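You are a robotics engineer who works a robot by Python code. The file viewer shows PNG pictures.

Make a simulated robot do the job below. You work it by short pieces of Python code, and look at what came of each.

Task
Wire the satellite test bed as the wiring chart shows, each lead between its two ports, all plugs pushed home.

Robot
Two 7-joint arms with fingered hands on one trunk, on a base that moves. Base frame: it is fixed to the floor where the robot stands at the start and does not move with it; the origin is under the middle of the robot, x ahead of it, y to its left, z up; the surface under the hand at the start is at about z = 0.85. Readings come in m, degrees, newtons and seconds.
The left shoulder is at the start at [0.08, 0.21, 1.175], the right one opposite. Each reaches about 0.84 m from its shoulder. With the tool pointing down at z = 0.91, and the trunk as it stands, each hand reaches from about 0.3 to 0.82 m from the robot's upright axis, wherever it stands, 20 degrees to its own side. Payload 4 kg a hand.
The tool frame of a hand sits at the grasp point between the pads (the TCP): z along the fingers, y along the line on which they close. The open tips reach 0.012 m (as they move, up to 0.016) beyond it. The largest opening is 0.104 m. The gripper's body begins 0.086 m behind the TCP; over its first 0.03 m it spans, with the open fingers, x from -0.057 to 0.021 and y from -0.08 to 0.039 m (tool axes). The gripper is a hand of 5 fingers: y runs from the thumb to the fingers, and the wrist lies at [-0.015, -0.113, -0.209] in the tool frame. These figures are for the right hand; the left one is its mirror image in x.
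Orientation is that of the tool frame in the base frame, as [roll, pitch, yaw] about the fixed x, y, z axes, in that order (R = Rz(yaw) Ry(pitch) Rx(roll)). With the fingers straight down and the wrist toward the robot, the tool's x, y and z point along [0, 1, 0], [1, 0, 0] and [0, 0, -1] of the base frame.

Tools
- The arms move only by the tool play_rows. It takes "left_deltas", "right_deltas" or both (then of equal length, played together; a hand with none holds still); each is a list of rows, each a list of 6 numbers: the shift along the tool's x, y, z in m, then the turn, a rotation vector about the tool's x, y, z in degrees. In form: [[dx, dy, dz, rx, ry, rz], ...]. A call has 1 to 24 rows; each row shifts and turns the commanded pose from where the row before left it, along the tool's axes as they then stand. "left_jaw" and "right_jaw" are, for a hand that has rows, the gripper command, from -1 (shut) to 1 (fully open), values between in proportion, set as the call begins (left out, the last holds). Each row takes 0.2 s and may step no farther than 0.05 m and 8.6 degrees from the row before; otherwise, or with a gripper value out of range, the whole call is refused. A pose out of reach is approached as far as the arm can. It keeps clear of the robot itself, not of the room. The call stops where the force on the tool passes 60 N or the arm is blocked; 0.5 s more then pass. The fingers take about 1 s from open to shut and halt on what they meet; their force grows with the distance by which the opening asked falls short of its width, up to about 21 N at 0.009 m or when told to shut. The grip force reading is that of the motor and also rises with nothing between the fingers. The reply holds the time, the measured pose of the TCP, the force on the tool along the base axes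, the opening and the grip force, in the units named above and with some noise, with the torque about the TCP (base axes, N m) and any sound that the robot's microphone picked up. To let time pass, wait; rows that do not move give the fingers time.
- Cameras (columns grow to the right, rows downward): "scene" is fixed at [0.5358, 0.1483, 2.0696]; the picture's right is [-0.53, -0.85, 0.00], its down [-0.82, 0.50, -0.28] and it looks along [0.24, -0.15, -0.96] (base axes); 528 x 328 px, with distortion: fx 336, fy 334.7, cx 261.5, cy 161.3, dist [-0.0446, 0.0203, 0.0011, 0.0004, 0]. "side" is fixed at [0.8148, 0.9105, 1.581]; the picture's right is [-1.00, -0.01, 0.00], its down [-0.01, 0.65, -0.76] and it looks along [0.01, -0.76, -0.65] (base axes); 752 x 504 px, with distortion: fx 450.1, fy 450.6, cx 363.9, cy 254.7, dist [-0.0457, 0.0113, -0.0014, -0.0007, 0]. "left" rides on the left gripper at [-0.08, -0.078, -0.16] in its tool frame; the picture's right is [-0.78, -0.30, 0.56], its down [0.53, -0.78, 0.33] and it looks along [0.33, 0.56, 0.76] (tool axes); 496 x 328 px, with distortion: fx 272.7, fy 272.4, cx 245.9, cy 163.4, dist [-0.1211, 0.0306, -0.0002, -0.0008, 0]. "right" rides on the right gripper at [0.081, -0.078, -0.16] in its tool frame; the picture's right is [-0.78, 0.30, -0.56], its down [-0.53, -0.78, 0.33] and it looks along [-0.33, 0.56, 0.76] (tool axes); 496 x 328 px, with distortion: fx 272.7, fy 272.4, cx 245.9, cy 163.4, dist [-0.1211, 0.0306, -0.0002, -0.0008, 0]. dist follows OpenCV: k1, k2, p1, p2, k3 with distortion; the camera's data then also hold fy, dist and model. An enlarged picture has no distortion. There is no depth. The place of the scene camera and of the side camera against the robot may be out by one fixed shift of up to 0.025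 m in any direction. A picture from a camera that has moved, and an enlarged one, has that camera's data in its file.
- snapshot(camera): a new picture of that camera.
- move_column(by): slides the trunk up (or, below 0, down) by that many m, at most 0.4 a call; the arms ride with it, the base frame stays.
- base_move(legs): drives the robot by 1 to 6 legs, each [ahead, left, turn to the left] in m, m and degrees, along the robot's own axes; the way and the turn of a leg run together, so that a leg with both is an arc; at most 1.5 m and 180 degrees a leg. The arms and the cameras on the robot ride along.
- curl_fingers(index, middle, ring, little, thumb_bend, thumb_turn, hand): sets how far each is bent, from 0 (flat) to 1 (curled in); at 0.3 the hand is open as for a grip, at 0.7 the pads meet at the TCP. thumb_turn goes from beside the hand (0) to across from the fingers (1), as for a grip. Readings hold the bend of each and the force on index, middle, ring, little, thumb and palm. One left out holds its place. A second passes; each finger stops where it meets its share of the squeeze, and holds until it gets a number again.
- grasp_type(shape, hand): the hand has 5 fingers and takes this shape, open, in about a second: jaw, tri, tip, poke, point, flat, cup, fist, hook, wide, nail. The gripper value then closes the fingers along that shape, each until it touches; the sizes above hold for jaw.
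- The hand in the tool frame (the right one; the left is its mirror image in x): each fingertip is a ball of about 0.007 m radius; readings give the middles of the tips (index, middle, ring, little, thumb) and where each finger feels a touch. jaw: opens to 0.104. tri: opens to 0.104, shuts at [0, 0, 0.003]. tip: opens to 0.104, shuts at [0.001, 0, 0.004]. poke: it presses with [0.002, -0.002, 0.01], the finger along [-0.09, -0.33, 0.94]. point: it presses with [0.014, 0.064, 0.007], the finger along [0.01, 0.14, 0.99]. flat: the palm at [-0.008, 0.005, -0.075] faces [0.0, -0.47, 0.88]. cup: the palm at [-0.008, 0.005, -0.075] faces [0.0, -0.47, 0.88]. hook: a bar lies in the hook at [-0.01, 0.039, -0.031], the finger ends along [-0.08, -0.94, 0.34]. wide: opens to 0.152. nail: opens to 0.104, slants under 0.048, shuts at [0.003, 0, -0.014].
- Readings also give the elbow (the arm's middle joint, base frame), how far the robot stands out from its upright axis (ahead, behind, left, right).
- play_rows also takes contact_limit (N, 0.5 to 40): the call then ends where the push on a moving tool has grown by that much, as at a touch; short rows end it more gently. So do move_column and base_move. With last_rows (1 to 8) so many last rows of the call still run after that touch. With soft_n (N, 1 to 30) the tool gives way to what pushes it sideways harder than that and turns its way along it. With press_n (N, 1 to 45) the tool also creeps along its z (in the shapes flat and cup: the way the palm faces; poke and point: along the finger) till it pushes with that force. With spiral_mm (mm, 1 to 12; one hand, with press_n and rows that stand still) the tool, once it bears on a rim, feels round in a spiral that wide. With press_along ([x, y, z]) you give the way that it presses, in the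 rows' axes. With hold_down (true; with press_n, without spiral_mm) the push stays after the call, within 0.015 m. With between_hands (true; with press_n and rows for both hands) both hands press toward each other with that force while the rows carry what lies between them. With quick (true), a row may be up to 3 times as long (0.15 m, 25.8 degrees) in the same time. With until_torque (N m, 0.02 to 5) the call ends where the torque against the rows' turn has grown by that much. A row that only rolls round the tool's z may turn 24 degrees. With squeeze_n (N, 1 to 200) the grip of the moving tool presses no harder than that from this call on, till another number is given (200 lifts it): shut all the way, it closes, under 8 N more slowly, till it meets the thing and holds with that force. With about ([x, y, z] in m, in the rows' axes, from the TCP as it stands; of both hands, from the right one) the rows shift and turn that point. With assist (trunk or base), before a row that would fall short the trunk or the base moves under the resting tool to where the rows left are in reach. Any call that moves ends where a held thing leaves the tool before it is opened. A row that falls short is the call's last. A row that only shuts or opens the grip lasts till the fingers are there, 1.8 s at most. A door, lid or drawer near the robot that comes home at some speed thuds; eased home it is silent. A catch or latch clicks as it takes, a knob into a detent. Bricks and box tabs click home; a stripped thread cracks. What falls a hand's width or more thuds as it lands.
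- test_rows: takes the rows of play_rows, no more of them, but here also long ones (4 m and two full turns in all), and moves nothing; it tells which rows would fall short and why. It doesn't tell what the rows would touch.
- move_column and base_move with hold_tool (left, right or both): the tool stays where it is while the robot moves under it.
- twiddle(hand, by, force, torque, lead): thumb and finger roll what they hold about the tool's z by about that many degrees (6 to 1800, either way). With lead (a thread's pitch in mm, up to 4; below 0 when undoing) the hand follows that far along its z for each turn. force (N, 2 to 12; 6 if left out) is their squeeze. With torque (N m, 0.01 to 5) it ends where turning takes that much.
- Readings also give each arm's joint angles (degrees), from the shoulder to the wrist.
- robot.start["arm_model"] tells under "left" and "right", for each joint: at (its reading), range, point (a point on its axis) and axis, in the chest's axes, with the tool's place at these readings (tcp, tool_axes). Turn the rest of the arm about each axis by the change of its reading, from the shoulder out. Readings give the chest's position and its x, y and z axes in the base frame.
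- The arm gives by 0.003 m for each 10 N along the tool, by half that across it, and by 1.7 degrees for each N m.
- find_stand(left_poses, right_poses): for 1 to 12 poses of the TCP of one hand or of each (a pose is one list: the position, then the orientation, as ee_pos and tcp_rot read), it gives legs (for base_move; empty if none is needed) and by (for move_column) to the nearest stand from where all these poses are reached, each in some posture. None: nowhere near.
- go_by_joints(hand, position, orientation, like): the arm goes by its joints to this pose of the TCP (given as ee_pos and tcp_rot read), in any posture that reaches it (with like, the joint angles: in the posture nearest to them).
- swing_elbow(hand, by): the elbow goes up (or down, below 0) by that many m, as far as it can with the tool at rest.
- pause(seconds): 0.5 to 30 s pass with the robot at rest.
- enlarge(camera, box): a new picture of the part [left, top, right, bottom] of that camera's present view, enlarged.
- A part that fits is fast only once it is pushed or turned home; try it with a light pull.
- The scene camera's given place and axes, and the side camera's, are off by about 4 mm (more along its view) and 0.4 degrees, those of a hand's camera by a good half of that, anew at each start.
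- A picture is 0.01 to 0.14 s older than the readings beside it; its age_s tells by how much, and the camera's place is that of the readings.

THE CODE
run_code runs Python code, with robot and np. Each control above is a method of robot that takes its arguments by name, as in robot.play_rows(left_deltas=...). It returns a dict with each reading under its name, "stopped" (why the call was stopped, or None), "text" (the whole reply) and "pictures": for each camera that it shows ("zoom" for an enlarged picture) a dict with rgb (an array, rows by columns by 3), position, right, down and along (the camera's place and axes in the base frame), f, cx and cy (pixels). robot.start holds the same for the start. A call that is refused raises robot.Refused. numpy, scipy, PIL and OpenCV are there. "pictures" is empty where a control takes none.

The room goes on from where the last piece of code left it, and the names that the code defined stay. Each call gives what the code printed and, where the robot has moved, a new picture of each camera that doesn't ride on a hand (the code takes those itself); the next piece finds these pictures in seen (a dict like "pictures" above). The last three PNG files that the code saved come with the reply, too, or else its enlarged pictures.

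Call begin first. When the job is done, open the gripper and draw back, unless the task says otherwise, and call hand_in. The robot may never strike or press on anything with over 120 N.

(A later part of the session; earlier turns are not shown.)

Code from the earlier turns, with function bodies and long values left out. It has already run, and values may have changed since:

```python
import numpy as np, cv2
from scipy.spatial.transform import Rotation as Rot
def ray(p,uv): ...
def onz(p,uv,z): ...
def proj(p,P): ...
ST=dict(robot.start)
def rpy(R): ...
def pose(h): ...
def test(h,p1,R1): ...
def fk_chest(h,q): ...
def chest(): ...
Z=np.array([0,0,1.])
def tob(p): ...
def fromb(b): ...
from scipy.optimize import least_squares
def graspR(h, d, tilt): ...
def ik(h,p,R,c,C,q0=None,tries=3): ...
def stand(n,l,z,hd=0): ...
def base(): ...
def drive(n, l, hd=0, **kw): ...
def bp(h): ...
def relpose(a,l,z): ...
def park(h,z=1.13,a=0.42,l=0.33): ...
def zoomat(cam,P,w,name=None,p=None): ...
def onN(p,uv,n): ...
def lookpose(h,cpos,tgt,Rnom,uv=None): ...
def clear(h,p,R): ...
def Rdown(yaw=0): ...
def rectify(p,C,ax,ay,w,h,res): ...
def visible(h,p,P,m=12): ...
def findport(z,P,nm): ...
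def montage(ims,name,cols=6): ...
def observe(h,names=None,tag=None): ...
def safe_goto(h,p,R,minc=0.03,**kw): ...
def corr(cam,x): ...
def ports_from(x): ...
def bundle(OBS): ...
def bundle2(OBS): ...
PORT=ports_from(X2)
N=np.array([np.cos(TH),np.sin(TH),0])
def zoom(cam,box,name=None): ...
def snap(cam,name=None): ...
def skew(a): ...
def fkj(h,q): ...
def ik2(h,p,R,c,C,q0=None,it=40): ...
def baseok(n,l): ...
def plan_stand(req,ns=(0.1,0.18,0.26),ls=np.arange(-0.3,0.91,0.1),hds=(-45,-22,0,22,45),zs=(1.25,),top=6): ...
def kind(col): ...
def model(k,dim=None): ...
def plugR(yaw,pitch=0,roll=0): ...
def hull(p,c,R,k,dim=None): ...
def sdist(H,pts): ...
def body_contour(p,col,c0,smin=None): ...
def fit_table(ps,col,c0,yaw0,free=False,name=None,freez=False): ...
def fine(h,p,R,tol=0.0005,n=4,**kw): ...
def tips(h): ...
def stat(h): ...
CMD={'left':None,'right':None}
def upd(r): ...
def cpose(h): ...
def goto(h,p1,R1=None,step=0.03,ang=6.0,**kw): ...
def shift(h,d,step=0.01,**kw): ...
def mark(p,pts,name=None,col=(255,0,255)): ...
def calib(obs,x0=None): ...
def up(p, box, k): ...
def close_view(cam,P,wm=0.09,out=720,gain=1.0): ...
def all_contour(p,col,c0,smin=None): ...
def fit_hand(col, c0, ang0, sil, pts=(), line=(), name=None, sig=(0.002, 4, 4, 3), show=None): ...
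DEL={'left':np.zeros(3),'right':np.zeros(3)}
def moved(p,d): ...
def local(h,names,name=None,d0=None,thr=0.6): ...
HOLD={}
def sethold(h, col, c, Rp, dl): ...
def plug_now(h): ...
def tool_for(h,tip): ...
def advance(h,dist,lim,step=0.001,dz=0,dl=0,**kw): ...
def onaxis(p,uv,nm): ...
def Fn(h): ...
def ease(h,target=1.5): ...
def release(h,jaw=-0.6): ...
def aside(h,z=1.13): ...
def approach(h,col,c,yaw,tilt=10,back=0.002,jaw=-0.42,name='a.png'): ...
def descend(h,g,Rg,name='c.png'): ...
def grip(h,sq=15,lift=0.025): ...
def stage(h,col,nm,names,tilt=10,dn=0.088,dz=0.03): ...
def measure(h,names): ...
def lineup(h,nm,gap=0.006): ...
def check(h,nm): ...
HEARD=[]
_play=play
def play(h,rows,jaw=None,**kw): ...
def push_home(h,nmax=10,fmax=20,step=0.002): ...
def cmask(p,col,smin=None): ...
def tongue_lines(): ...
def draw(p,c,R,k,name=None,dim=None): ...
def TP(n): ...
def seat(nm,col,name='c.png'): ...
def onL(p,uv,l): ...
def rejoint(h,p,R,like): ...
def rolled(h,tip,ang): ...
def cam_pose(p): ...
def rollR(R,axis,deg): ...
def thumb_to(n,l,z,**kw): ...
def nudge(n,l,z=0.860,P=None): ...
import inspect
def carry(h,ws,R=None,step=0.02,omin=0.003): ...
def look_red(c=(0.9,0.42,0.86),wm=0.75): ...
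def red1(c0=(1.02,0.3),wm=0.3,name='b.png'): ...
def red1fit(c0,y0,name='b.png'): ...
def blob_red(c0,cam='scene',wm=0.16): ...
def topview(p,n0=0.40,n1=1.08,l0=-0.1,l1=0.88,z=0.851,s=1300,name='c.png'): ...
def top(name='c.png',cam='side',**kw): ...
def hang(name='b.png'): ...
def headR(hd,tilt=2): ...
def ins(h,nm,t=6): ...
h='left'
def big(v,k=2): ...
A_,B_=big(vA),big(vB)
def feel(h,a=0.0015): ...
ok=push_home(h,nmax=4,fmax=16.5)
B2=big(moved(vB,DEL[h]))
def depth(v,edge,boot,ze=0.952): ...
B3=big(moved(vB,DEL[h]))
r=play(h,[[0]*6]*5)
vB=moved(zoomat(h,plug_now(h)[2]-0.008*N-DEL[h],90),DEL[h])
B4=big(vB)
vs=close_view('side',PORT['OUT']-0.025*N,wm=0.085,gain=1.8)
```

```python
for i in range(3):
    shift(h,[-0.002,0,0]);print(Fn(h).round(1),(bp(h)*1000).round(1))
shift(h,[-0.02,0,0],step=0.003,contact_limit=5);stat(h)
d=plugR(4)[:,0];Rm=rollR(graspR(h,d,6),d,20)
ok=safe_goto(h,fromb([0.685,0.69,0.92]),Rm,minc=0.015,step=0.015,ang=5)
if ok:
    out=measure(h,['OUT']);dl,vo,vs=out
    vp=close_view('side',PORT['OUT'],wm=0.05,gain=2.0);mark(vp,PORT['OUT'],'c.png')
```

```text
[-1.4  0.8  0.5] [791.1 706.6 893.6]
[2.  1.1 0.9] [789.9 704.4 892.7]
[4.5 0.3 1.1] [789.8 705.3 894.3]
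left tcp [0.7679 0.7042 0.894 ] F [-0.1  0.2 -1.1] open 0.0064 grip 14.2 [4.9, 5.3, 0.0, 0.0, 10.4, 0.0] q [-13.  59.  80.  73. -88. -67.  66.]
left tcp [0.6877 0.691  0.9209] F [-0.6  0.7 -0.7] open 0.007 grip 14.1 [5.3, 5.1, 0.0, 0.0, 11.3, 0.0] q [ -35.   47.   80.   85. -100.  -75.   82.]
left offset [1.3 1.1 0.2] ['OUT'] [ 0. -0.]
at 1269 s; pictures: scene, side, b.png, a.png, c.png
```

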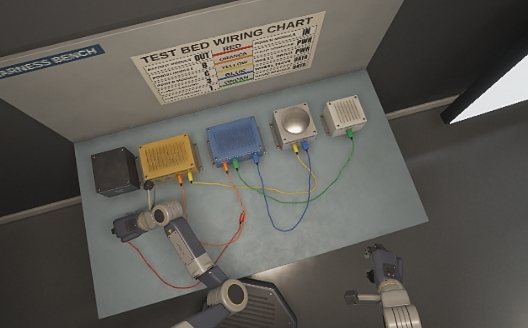

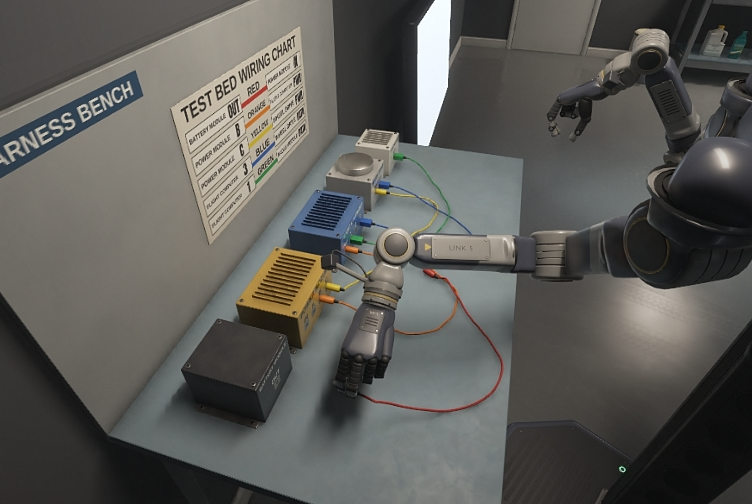

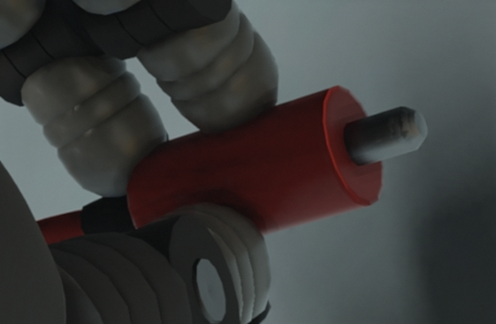

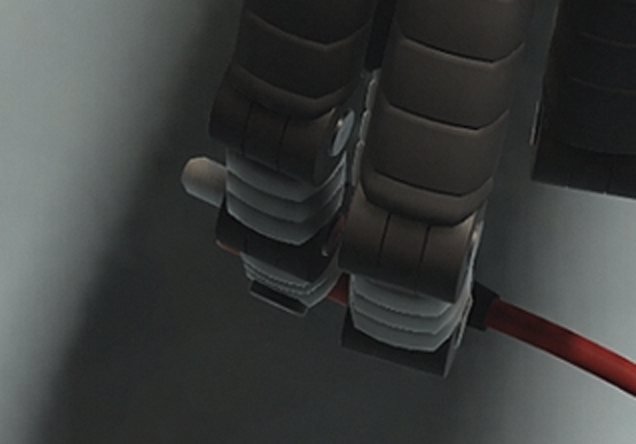

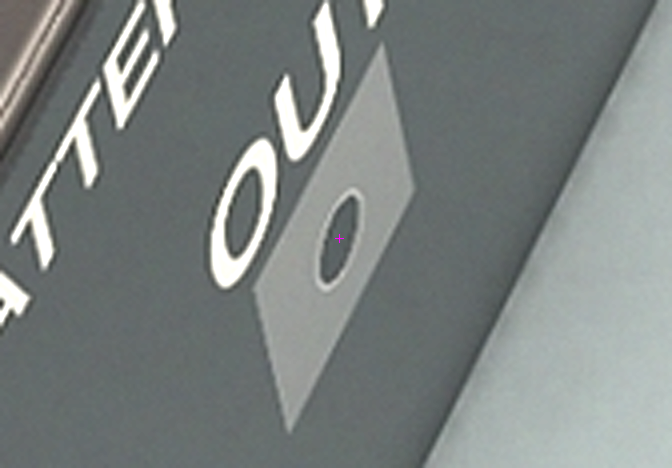

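```python
Rg=graspR(h,plugR(4)[:,0],6)
goto(h,fromb([0.715,0.715,0.89]),Rg,step=0.01,ang=4)
p=cpose(h)[0];goto(h,[p[0],p[1],0.872],None,step=0.004,contact_limit=3)
r=goto(h,[p[0],p[1],0.858],None,step=0.0015,contact_limit=2);stat(h)
play(h,[[0]*6]*2,jaw=-0.42);play(h,[[0]*6]*3)
shift(h,[0,0,0.025],step=0.005);shift(h,[-0.02,0,0.035],step=0.01);play(h,[[0]*6]*3)
z=zoomat(h,fromb([0.718,0.715,0.856]),130);c,yaw=fit_table([z],'red',fromb([0.718,0.715,0.856]),-5,name='a.png')
```

```text
STOPPED: stopped in row 6 (left hand): the force on the tool changed by as much as was asked; the commanded pose now lies on the row's line, as far along as the tool got
left tcp [0.7127 0.7145 0.8647] F [ 0.6 -0.5  2. ] open 0.007 grip 16.7 [6.0, 7.8, 0.0, 0.0, 14.3, 0.0] q [-20.  54.  86.  82. -85. -66.  68.]
red fit [717.7 711.1  -8.6] rms 0.66
at 1280 s; pictures: scene, side, a.png
```

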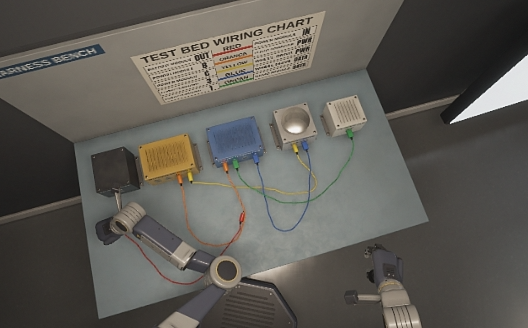

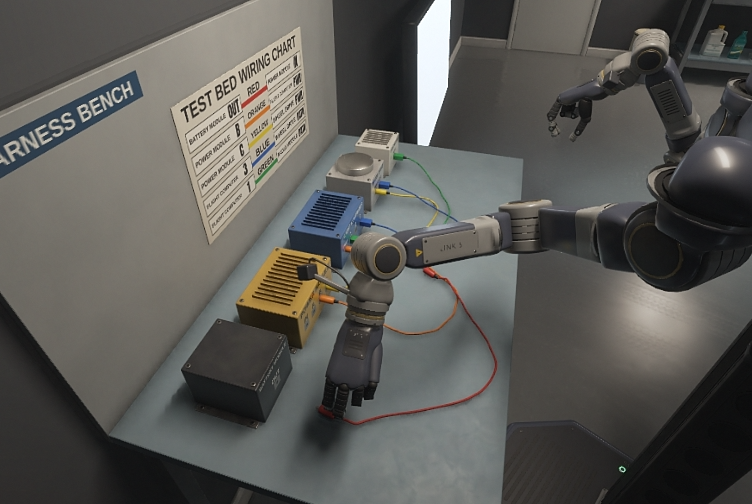

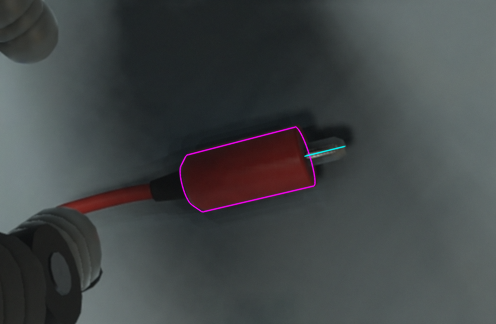

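```python
d=plugR(yaw)[:,0];Rg=graspR(h,d,6)
safe_goto(h,c+0.06*Z-0.02*d,Rg,step=0.015,ang=4)
c,yaw,g,Rg=approach(h,'red',c,yaw,back=0.0015,tilt=6,jaw=-0.55)
print(tob(c),yaw)
z=descend(h,g,Rg)
cc,yy=fit_table([z],'red',c,yaw,name='c.png');p,R=pose(h);print('in tool',R.T@(cc-p),yy,ST['left_fingertips'])
```

```text
red fit [718.9 712.6  -9. ] rms 0.36
red fit [718.6 711.8  -7.6] rms 1.89
[0.7188 0.7122 0.8562] -8.288026718007409
STOPPED: stopped in row 9 (left hand): the force on the tool changed by as much as was asked; the commanded pose now lies on the row's line, as far along as the tool got
left tcp [0.7173 0.7131 0.8644] F [ 0.8 -0.6  0.1] open 0.0229 grip 0.0 [0.0, 0.6, 0.0, 0.0, 0.1, 0.0] q [-23.  51.  88.  87. -76. -60.  54.]
[[0.7285 0.7296 0.8624]
 [0.7118 0.7331 0.8596]
 [0.7147 0.694  0.8616]] [None, [0.0131, 0.0164, 0.0119], None, None, None]
red fit [717.5 713.7 -10.8] rms 0.82
in tool [0.0008 0.0006 0.0082] -10.838736164841567 [[-0.0084, 0.0179, 0.0029], [0.0088, 0.0189, 0.0039], [0.0248, -0.0074, -0.0554], [0.0369, -0.0077, -0.0612], [0.0001, -0.0193, 0.0028]]
at 1287 s; pictures: scene, side, a.png, b.png, c.png
```

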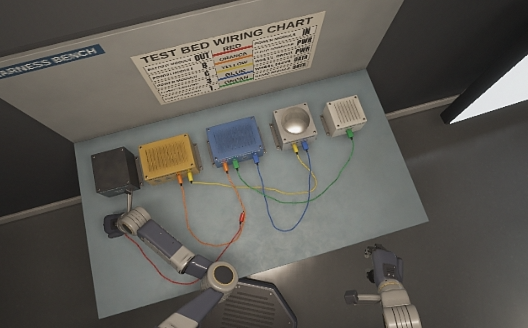

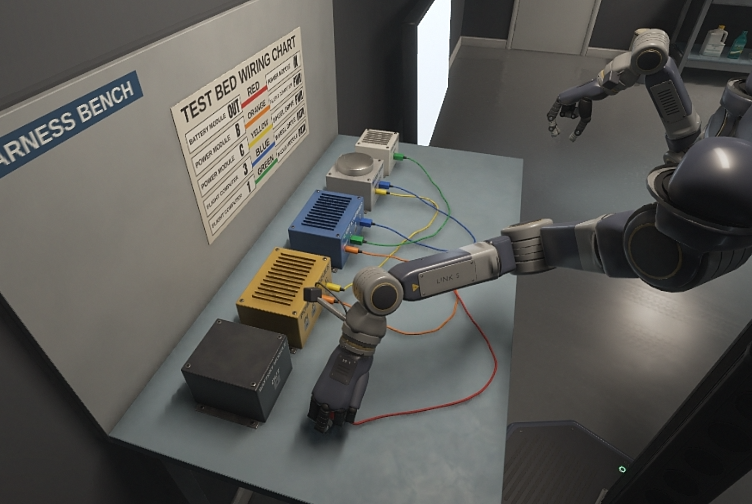

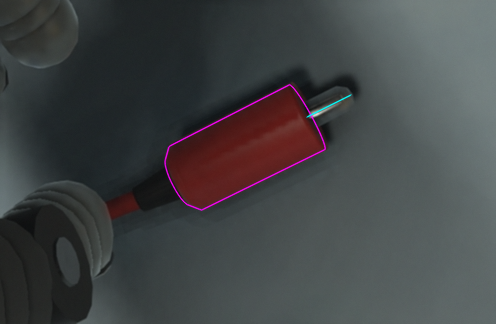

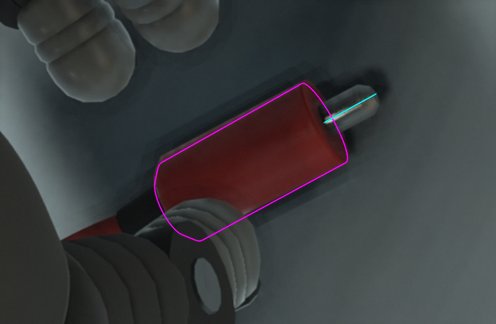

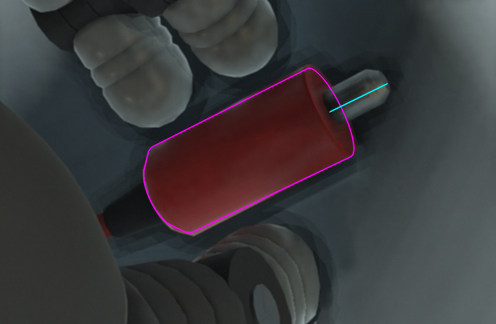

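```python
d=plugR(-10)[:,0];Rg=rollR(graspR(h,d,5),d,2);g=cc-0.0025*d
goto(h,[g[0],g[1],0.868],Rg,step=0.002,ang=1.5)
r=goto(h,[g[0],g[1],0.857],Rg,step=0.001,contact_limit=3);stat(h)
shift(h,[0,0,-0.0018],step=0.0006);play(h,[[0]*6]*2);stat(h);print(tips(h)[[0,1,4]])
z=zoomat(h,g,100,'c.png')
```

```text
STOPPED: stopped in row 7 (left hand): the force on the tool changed by as much as was asked; the commanded pose now lies on the row's line, as far along as the tool got
left tcp [0.7152 0.7138 0.8629] F [ 0.4 -1.3  1.4] open 0.0235 grip 0.0 [0.0, 0.0, 0.0, 0.1, 0.9, 0.0] q [-24.  49.  88.  87. -76. -60.  54.]
left tcp [0.7153 0.7139 0.8616] F [-0.8  0.1  5.3] open 0.0233 grip 0.1 [0.1, 0.0, 0.0, 0.0, 4.7, 0.0] q [-24.  49.  88.  87. -76. -60.  54.]
[[0.7269 0.7301 0.8601]
 [0.7103 0.7341 0.8575]
 [0.7124 0.6951 0.8581]]
at 1292 s; pictures: scene, side, c.png
```

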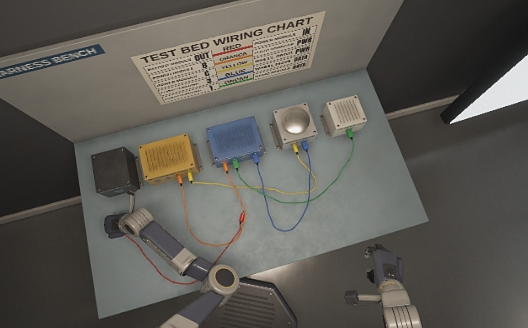

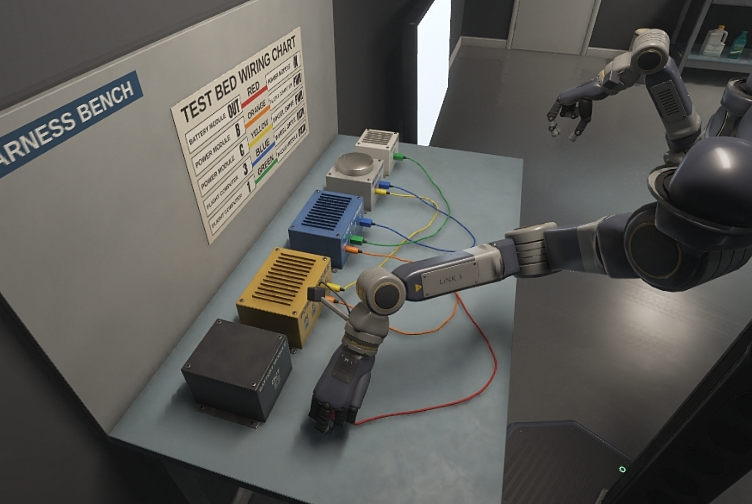

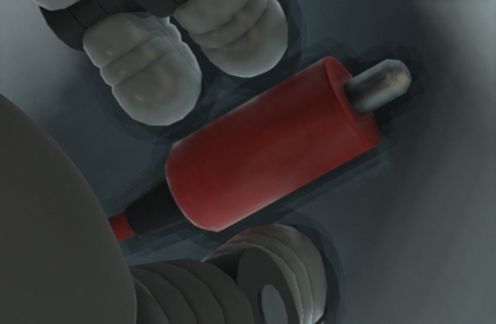

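```python
p,R=cpose(h);goto(h,p+0.0005*Z,rollR(R,d,-1.6),step=0.001,ang=0.8);play(h,[[0]*6]*2);stat(h);print(tips(h)[[0,1,4]])
zz=grip(h);print(ST['left_fingertips'])
```

```text
left tcp [0.7153 0.7156 0.8615] F [-1.3 -0.2  4.2] open 0.0212 grip 0.0 [0.0, 4.2, 0.0, 0.0, 0.2, 0.0] q [-23.  50.  88.  87. -75. -60.  52.]
[[0.7269 0.7317 0.8596]
 [0.7096 0.7346 0.8566]
 [0.7125 0.6962 0.8581]]
left tcp [0.7156 0.7141 0.8633] F [ 0.7 -0.3  1.4] open 0.0103 grip 14.8 [7.5, 7.6, 0.0, 0.0, 13.5, 0.0] q [-23.  50.  88.  87. -75. -60.  52.]
[[-0.0091, 0.0056, 0.0038], [0.0091, 0.0086, 0.005], None, None, [-0.0001, -0.0081, 0.0032]]
left tcp [0.7129 0.7153 0.8864] F [-0.6  0.2 -0.9] open 0.0095 grip 10.8 [5.8, 3.7, 0.0, 0.0, 9.6, 0.0] q [-23.  52.  86.  90. -75. -63.  49.]
[[-0.009, 0.0055, 0.0051], [0.0064, 0.0083, 0.0032], None, None, [0.0009, -0.0078, 0.0037]]
[[-0.01, 0.0109, 0.0043], [0.0078, 0.0124, 0.004], [0.0266, -0.0048, -0.0652], [0.0371, -0.0055, -0.0705], [-0.001, -0.0129, 0.0031]]
at 1297 s; pictures: scene, side, a.png, b.png, c.png
```

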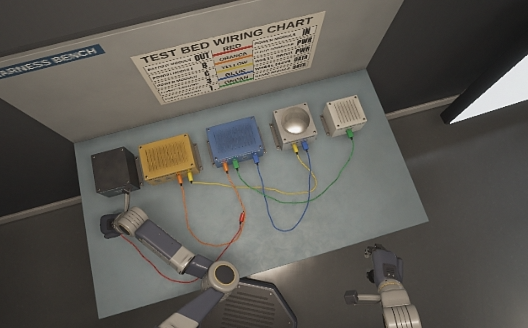

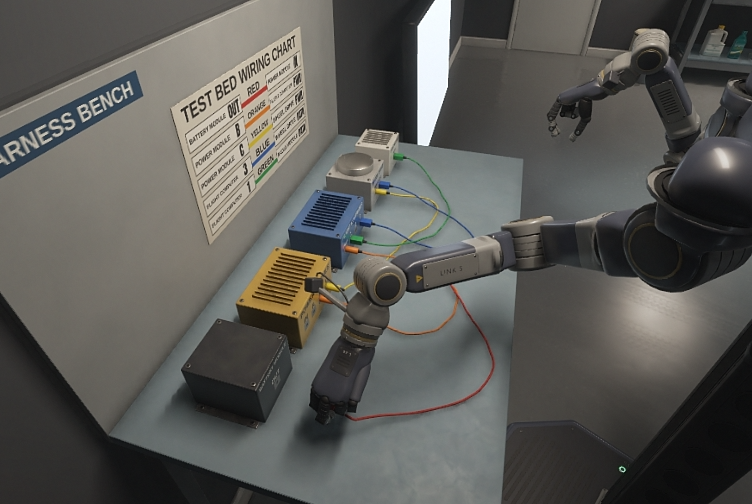

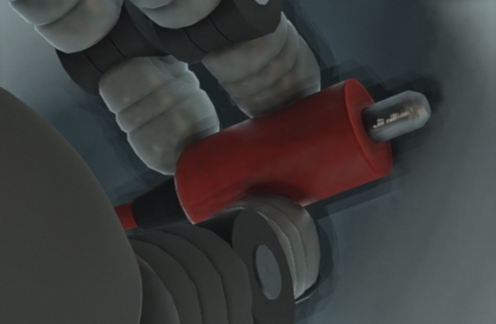

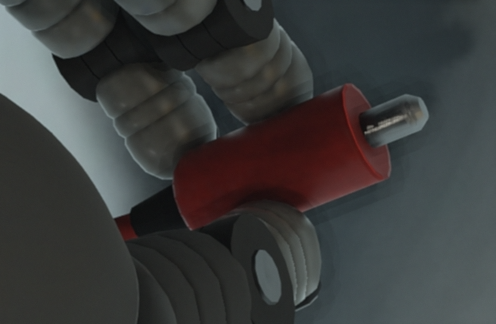

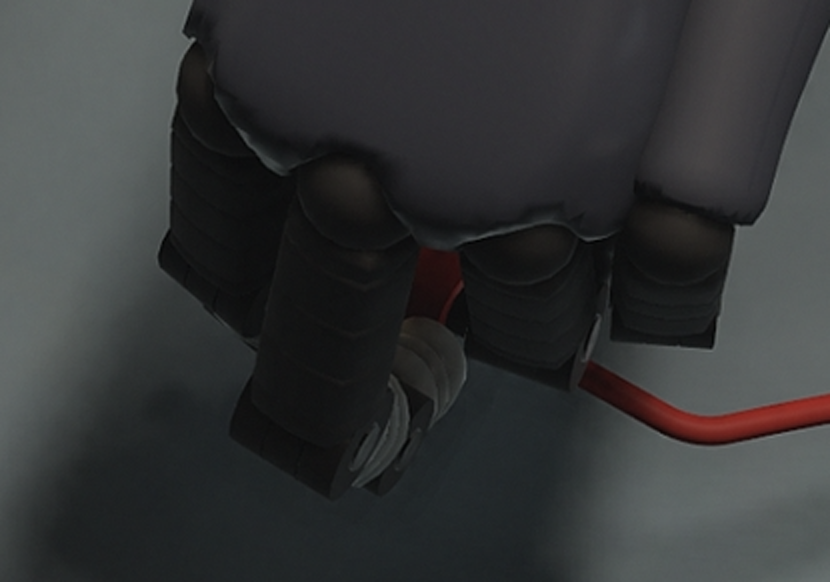

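```python
play(h,[[0]*6]*2,jaw=-1,squeeze_n=20)
d=plugR(8)[:,0];Rm=rollR(graspR(h,d,6),d,20)
ok=safe_goto(h,fromb([0.675,0.695,0.915]),Rm,minc=0.015,step=0.015,ang=5)
if ok:
    out=measure(h,['OUT']);dl,vo,vs=out;print(ST['left_fingertips'],ST['left_touch'])
```

```text
left tcp [0.6746 0.6937 0.9151] F [ 0.2 -0.9 -0.6] open 0.0081 grip 13.7 [7.4, 5.9, 0.0, 0.0, 13.3, 0.0] q [ -35.   47.   82.   84. -102.  -78.   86.]
left offset [2.1 3.4 0.4] ['OUT'] [-0. -0.]
[[-0.009, 0.0101, 0.0041], [0.0093, 0.0116, 0.003], [0.0266, -0.0048, -0.0652], [0.0371, -0.0055, -0.0705], [-0.001, -0.0129, 0.0031]] [[-0.0078, 0.0055, 0.0048], [0.0073, 0.0071, 0.0025], None, None, [-0.0003, -0.0082, 0.0029]]
at 1300 s; pictures: scene, side, c.png, b.png, a.png
```

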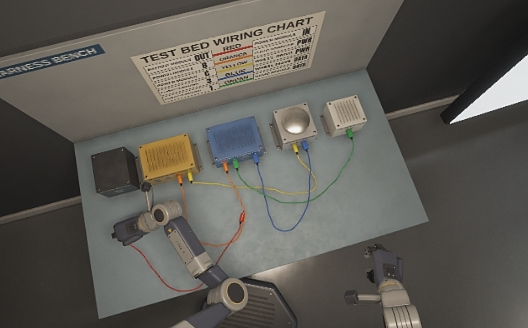

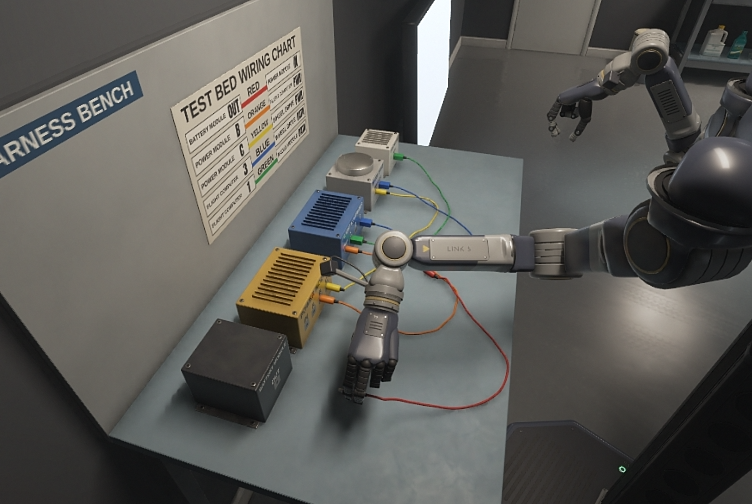

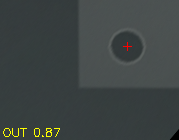

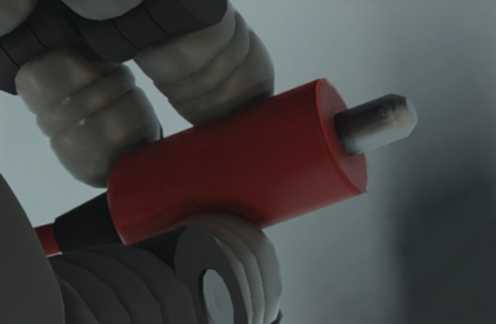

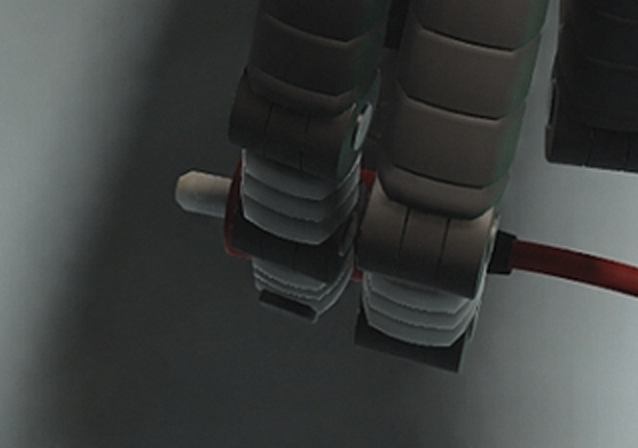

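```python
vom=moved(vo,dl);p,R=pose(h);c0=p+R@np.array([-0.003,-0.001,0.006])+dl
c,Rp=fit_hand('red',c0,(1,0,0),[vom],pts=[(vs,(0.0222,0,0),(196,192))]*2+[(vom,(0.0222,0,0),(395,116))]*4,line=[(vs,(514,254))]*2+[(vom,(55,236))]*2,name='a.png',sig=(0.002,6,6,3),show=[vs])
print('in tool',R.T@(c-dl-p),R.T@Rp[:,0],np.linalg.norm(c-vom['position']))
sethold(h,'red',c,Rp,dl);CMD[h]=pose(h)
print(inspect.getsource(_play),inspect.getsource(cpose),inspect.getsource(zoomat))
```

```text
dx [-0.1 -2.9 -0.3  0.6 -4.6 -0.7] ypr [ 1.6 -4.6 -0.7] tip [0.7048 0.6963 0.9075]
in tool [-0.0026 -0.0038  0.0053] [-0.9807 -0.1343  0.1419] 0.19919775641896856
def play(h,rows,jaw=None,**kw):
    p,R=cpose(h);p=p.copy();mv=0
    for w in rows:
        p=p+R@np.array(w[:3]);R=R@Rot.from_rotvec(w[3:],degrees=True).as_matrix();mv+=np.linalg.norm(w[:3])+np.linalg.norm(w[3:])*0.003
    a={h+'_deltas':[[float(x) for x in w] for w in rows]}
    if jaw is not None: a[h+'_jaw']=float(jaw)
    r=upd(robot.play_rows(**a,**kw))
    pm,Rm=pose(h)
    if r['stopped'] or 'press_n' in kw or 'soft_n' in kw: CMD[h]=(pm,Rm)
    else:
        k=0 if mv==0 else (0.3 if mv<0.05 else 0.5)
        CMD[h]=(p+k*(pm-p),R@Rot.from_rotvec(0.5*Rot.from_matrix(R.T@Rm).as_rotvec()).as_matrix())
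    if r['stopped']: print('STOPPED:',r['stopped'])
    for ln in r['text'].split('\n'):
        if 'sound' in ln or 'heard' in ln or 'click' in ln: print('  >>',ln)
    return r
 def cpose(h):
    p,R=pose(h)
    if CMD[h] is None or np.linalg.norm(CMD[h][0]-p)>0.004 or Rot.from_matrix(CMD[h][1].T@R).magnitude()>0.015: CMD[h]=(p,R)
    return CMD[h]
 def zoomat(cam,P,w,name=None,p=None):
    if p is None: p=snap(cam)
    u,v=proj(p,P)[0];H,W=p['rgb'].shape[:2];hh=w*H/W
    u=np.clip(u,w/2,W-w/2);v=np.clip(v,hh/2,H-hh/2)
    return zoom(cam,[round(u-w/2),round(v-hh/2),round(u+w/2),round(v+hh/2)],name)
at 1300 s; pictures: a.png
```

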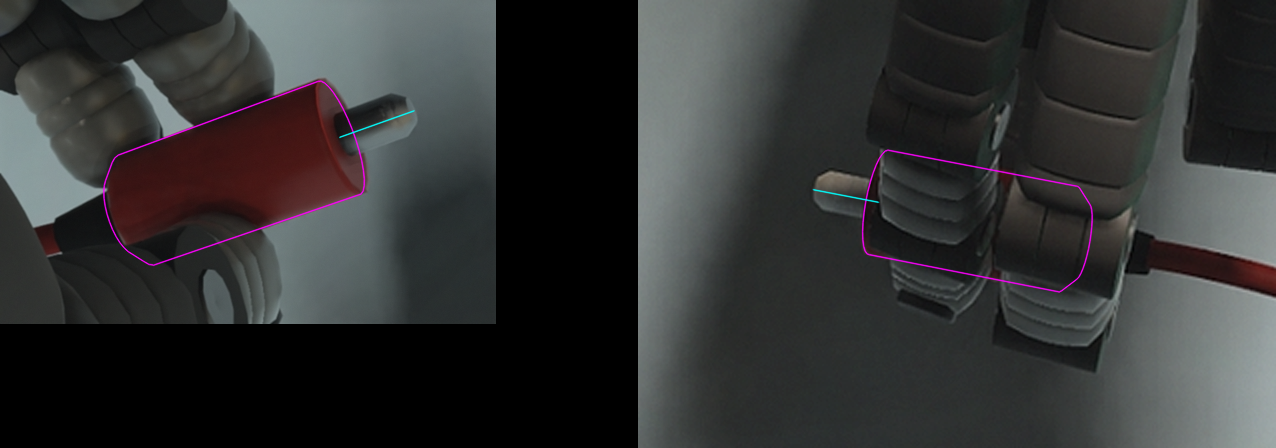

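```python
def tool_for2(h,tip,roll=0):
    p1,R1=tool_for(h,tip);R2=Rot.from_rotvec(N*np.radians(roll)).as_matrix()@R1
    return tip-DEL[h]-R2@HOLD[h]['tip'],R2
p1,R1=tool_for2(h,PORT['OUT']-0.030*N,-3);print(test(h,p1,R1)[:30],tob(R1[:,2]))
goto(h,p1,R1,step=0.012,ang=2)
p1,R1=tool_for(h,PORT['OUT']-0.006*N);goto(h,p1,R1,step=0.005,contact_limit=3);play(h,[[0]*6]*2);stat(h)
o=check(h,'OUT')
```

```text
every row is in reach
left fin [ 0.1419  0.2966 -0.9444]
left tcp [0.7801 0.7018 0.8929] F [-0.7 -0.  -1.5] open 0.0081 grip 13.9 [7.4, 6.1, 0.1, 0.1, 13.3, 0.1] q [ -14.   54.   73.   60. -105.  -73.   96.]
tip [0.811  0.7025 0.8886] port [0.817  0.702  0.8891]
at 1304 s; pictures: scene, side, b.png, c.png
```

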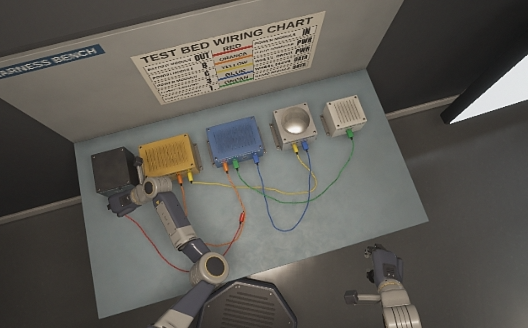

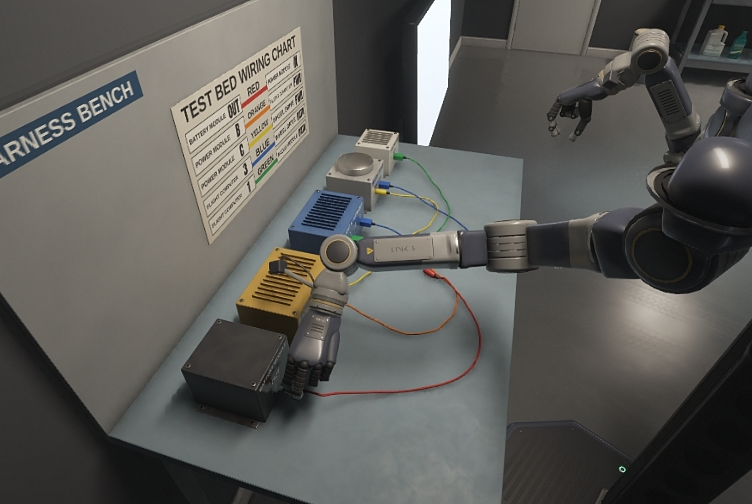

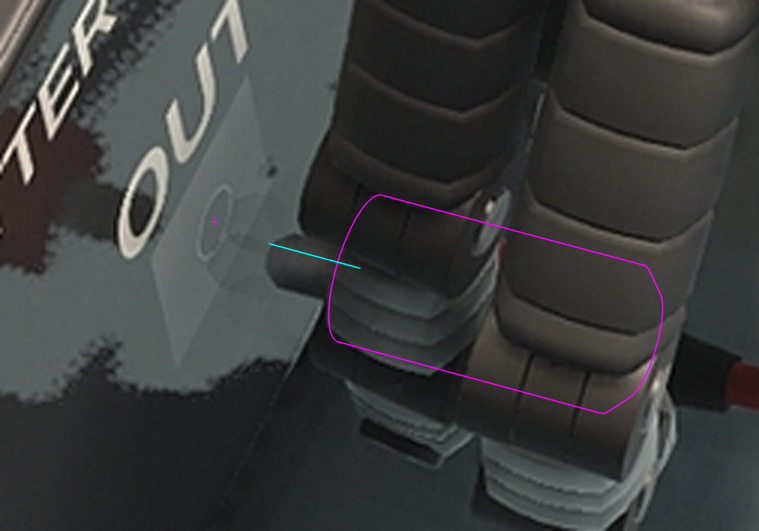

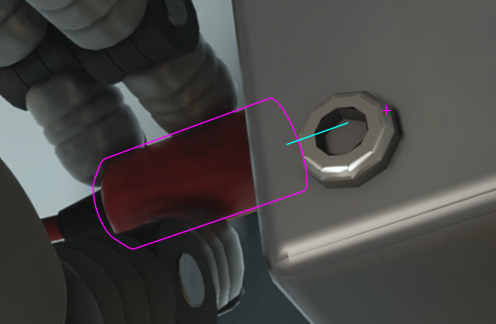

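```python
S0=onz(o[1],(348,138),0.9555);print(tob(S0))
sa=close_view('side',S0,wm=0.035,out=500,gain=1.5);sb=close_view('scene',S0,wm=0.05,out=500,gain=1.5)
mark(sa,S0,'a.png');mark(sb,S0,'b.png')
so=zoomat(h,S0-DEL[h],90);so=moved(so,DEL[h]);q=big(so);mark(q,S0,'c.png')
```

```text
[0.829  0.6489 0.9555]
at 1304 s; pictures: a.png, b.png, c.png
```

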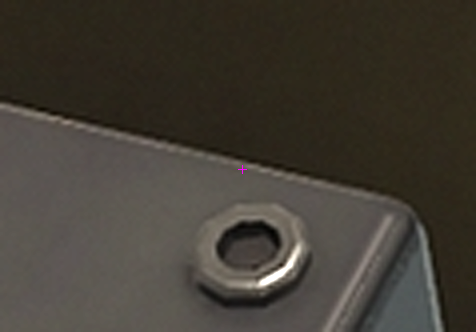

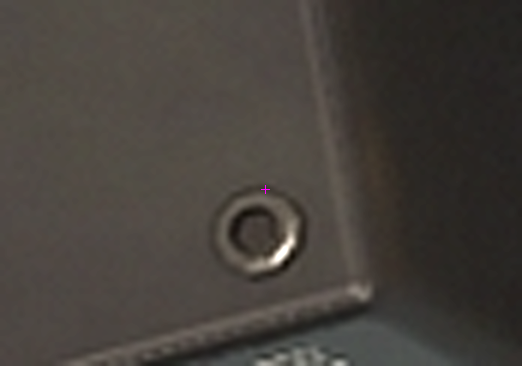

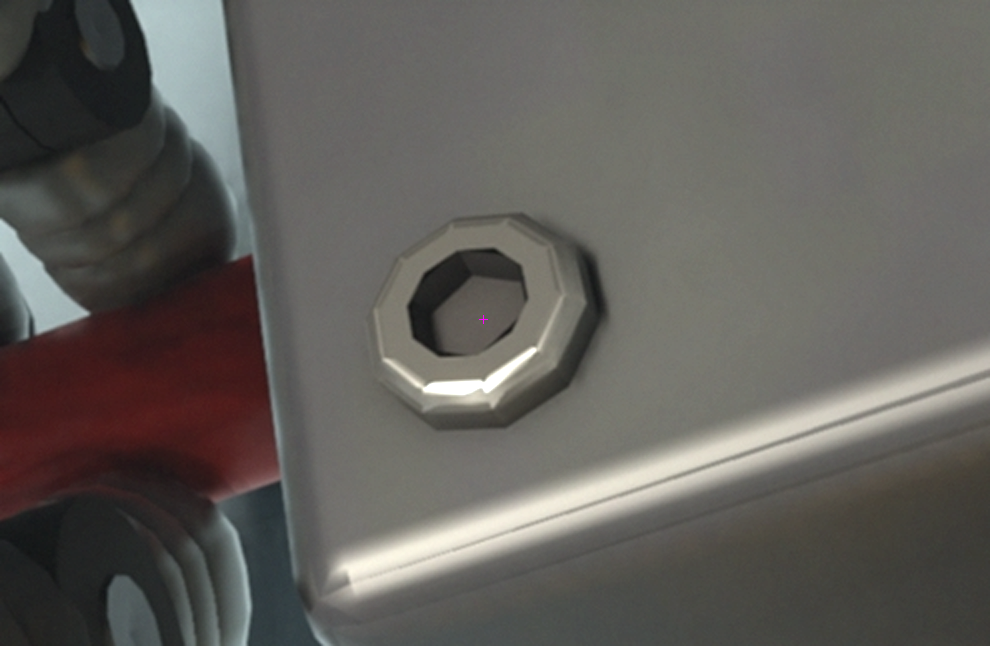

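```python
def tri2(obs):
    A=np.zeros((3,3));b=np.zeros(3)
    for p_,uv in obs:
        o_,v=ray(p_,uv);v=v/np.linalg.norm(v);M=np.eye(3)-np.outer(v,v);A+=M;b+=M@o_
    X=np.linalg.solve(A,b);return X
def miss(p_,uv,X):
    o_,v=ray(p_,uv);v=v/np.linalg.norm(v);w=X-o_;return w-v*(w@v),v
SC=tri2([(sa,(248,246)),(sb,(254,229))]);print(tob(SC),[ (tob(miss(p_,uv,SC)[0])*1000).round(1) for p_,uv in [(sa,(248,246)),(sb,(254,229))]])
m,vr=miss(q,(467,303),SC);print('own camera should shift by',(tob(m)*1000).round(1),'ray',tob(vr))
tip,Rp_,c_=plug_now(h);ball=tip-0.0026*Rp_[:,0]
m2,v2=miss(o[0],(291,263),ball);print('side says ball is at',(tob(-m2)*1000).round(1),tob(v2))
M=np.vstack([np.eye(3)-np.outer(vr,vr),np.eye(3)-np.outer(v2,v2)]);x=np.linalg.lstsq(M,np.r_[m,-m2],rcond=None)[0]
print('offset',(tob(x)*1000).round(1),'res',((M@x-np.r_[m,-m2])*1000).round(1),'tip',tob(tip+x))
print('cmd-reading',(tob(cpose(h)[0]-pose(h)[0])*1000).round(1))
vB=moved(zoomat(h,c_-0.005*N-DEL[h],90),DEL[h]);draw(big(vB),c_,Rp_,'round','a.png');
```

```text
[0.8272 0.6521 0.9509] [array([-0.3, -0. , -0.1]), array([0.3, 0. , 0.1])]
own camera should shift by [-0.1 -0.7 -0.5] ray [-0.2175  0.5968 -0.7724]
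side says ball is at [-0.2  1.1 -0.7] [ 0.3228 -0.4696 -0.8218]
offset [-0.2  0.3 -1.7] res [ 0.3  0.1  0.  -0.3 -0.1 -0. ] tip [0.8108 0.7029 0.8869]
cmd-reading [ 0.2 -1.   1. ]
at 1304 s; pictures: a.png
```

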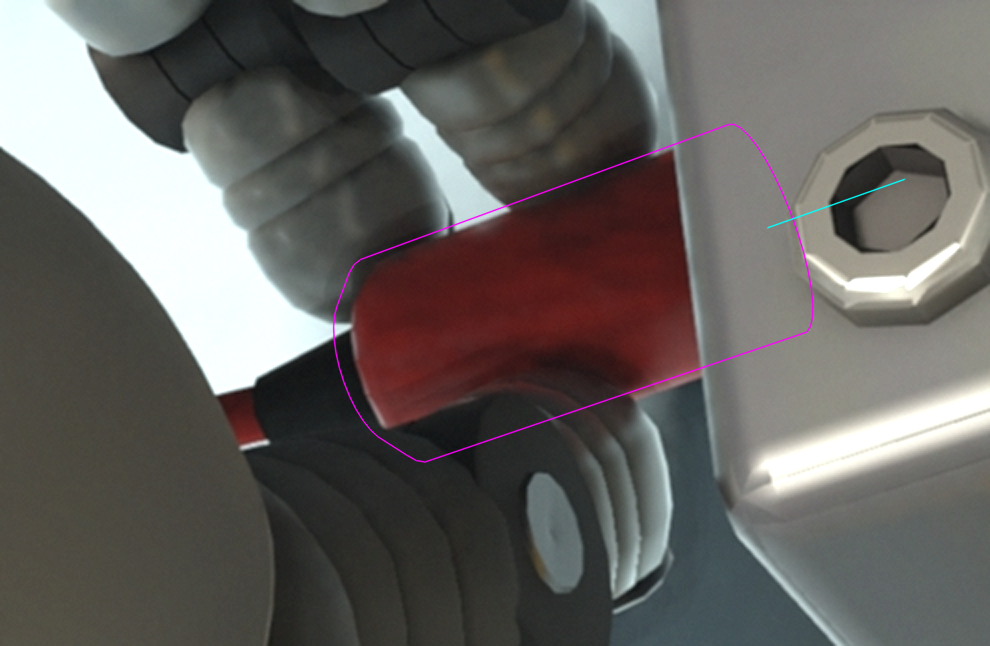

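```python
Q=big(vB);m,vr=miss(Q,(892,199),SC);print((tob(m)*1000).round(1));Qm=moved(Q,m)
def axisfit(pts,lines,c0):
    def un(x): return c0+fromb(x[:3])/1000,plugR(x[3],x[4],0)
    def res(x):
        c,R=un(x);out=[]
        for p_,qq,uv in pts:
            P=c+R@np.array(qq);out+=list((proj(p_,P)[0]-uv)/p_['f']*np.linalg.norm(P-p_['position'])*1000/0.25)
        for p_,uv in lines:
            o_,v=ray(p_,uv);n=np.cross(v,R[:,0]);out.append((c-o_)@n/np.linalg.norm(n)*1000/0.25)
        return np.r_[out,x/np.array([3,3,3,6,6])]
    s=least_squares(res,np.zeros(5),jac=lambda x:np.stack([(res(x+e*0.03)-res(x-e*0.03))/0.06 for e in np.eye(5)],1))
    c,R=un(s.x);print('yaw,pitch',s.x[3:].round(1),'tip',(tob(c+0.0248*R[:,0])*1000).round(1),'centre',(tob(c)*1000).round(1));return c,R
cf,Rf=axisfit([(o[0],(0.0222,0,0),(291,263))],[(o[0],(728,384)),(Qm,(680,267)),(Qm,(259,413))],c_)
montage([draw(o[0],cf,Rf,'round'),draw(Qm,cf,Rf,'round')[60:600,150:900]],'a.png',2)
```

```text
[-0.2 -0.7 -0.5]
yaw,pitch [-0.2  0.1] tip [811.5 702.5 886.2] centre [786.7 702.6 886.2]
at 1304 s; pictures: a.png
```

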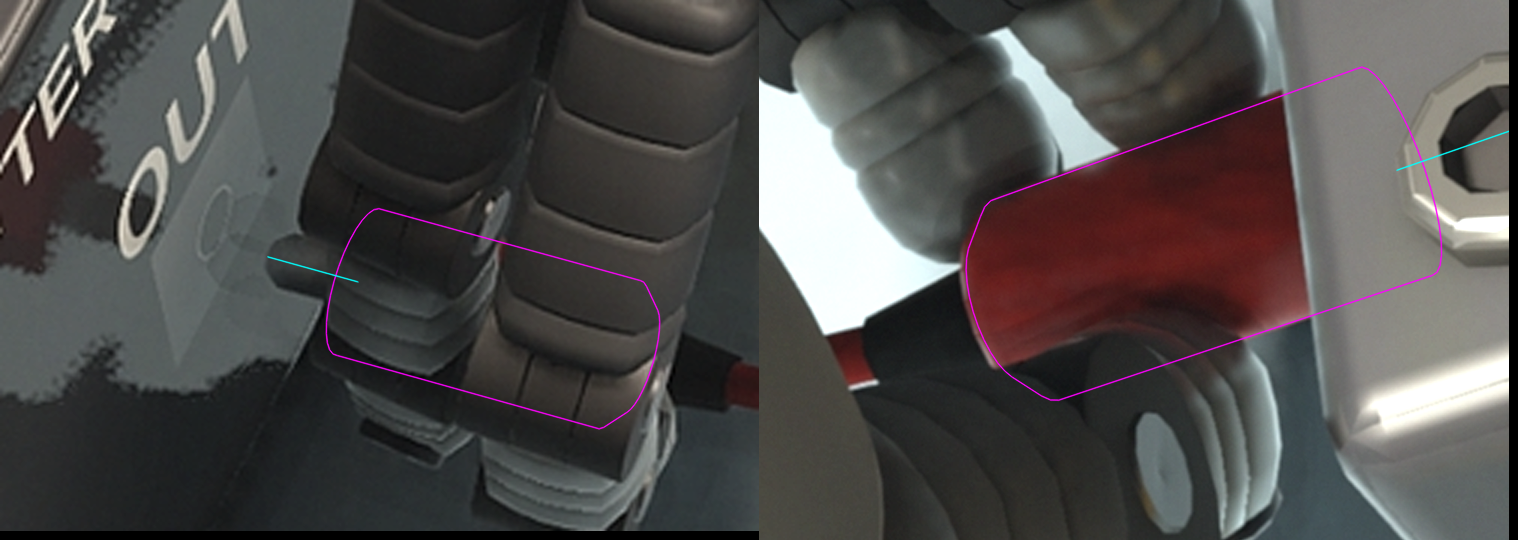

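```python
DEL[h]=DEL[h]+(cf-c_)
shift(h,[0.001,-0.0005,0.0028],step=0.0015);play(h,[[0]*6]*2);stat(h)
vs=close_view('side',PORT['OUT']-0.018*N,wm=0.075,gain=1.6)
ci=PORT['OUT']-(0.0248+0.0045)*N
draw(vs,ci,plugR(0),'round','b.png')
Q=big(moved(zoomat(h,ci-0.005*N-dl,90),dl));draw(Q,ci,plugR(0),'round','c.png');print(proj(Q,SC))
```

```text
left tcp [0.7833 0.7    0.8952] F [ 0.7 -0.1  0.1] open 0.0081 grip 13.9 [8.4, 6.0, 0.1, 0.1, 13.5, 0.0] q [ -14.   54.   72.   60. -105.  -73.   96.]
[[857.6114 277.3119]]
at 1306 s; pictures: scene, side, b.png, c.png
```

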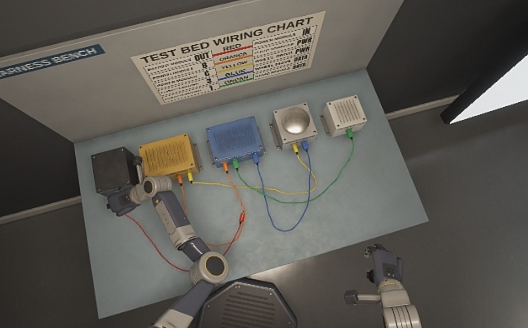

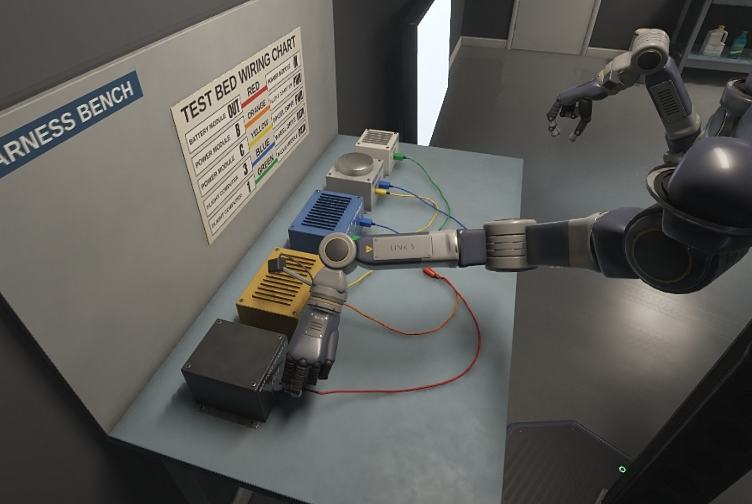

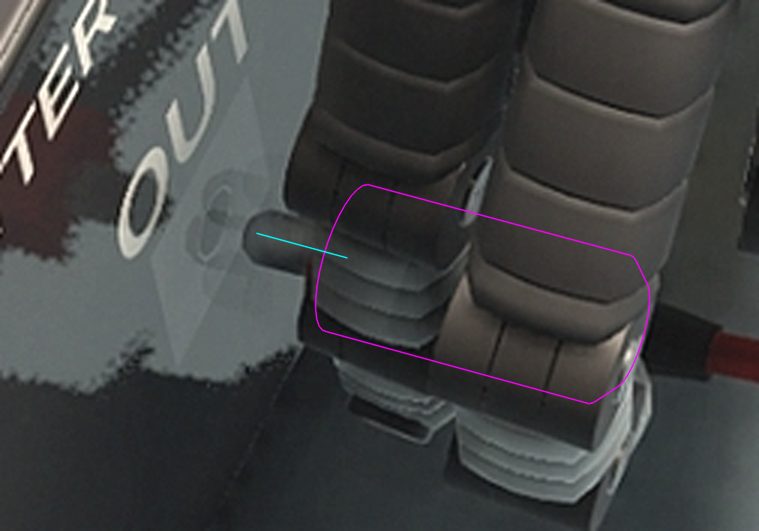

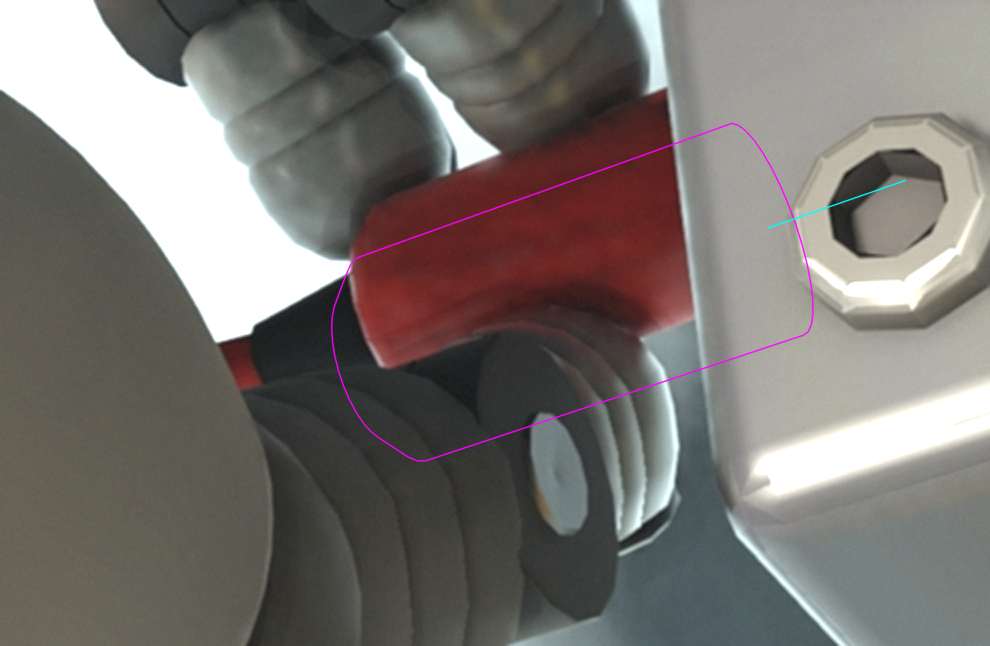

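```python
m,vr=miss(Q,(888,203),SC);print((tob(m)*1000).round(1));Qm=moved(Q,m)
cf,Rf=axisfit([(vs,(0.0222,0,0),(268,238))],[(vs,(712,353)),(Qm,(680,204)),(Qm,(254,355))],ci)
```

```text
[-2.  -2.1 -1. ]
yaw,pitch [ 0.5 -0.4] tip [813.3 702.8 890. ] centre [788.5 702.6 890.2]
at 1306 s; pictures: none, as the robot has not moved
```

```python
CMD[h]=pose(h);tip,Rp_,c_=plug_now(h);DEL[h]=DEL[h]+(cf-c_)
shift(h,[0.001,-0.0005,-0.0005],step=0.001)
r=advance(h,0.008,4);print(tob(np.array(r['left_ft_torque'])).round(3))
def ideal(nm,gap,lm=None):
    ci=PORT[nm]-(0.0248+gap)*N
    vs=close_view('side',PORT[nm]-0.018*N,wm=0.075,gain=1.6);draw(vs,ci,plugR(0),'round','b.png')
    Q=big(moved(zoomat(h,ci-0.003*N-dl,90),dl));draw(Q,ci,plugR(0),'round','c.png')
    return vs,Q,ci
vs,Q,ci=ideal('OUT',-0.004)
```

```text
tip [821.1 703.9 890.3] F [-4.1  0.8 -0.5] fing [9.2, 8.7, 0.0, 0.1, 18.5, 0.0]
[0.034 0.062 0.01 ]
at 1309 s; pictures: scene, side, b.png, c.png
```

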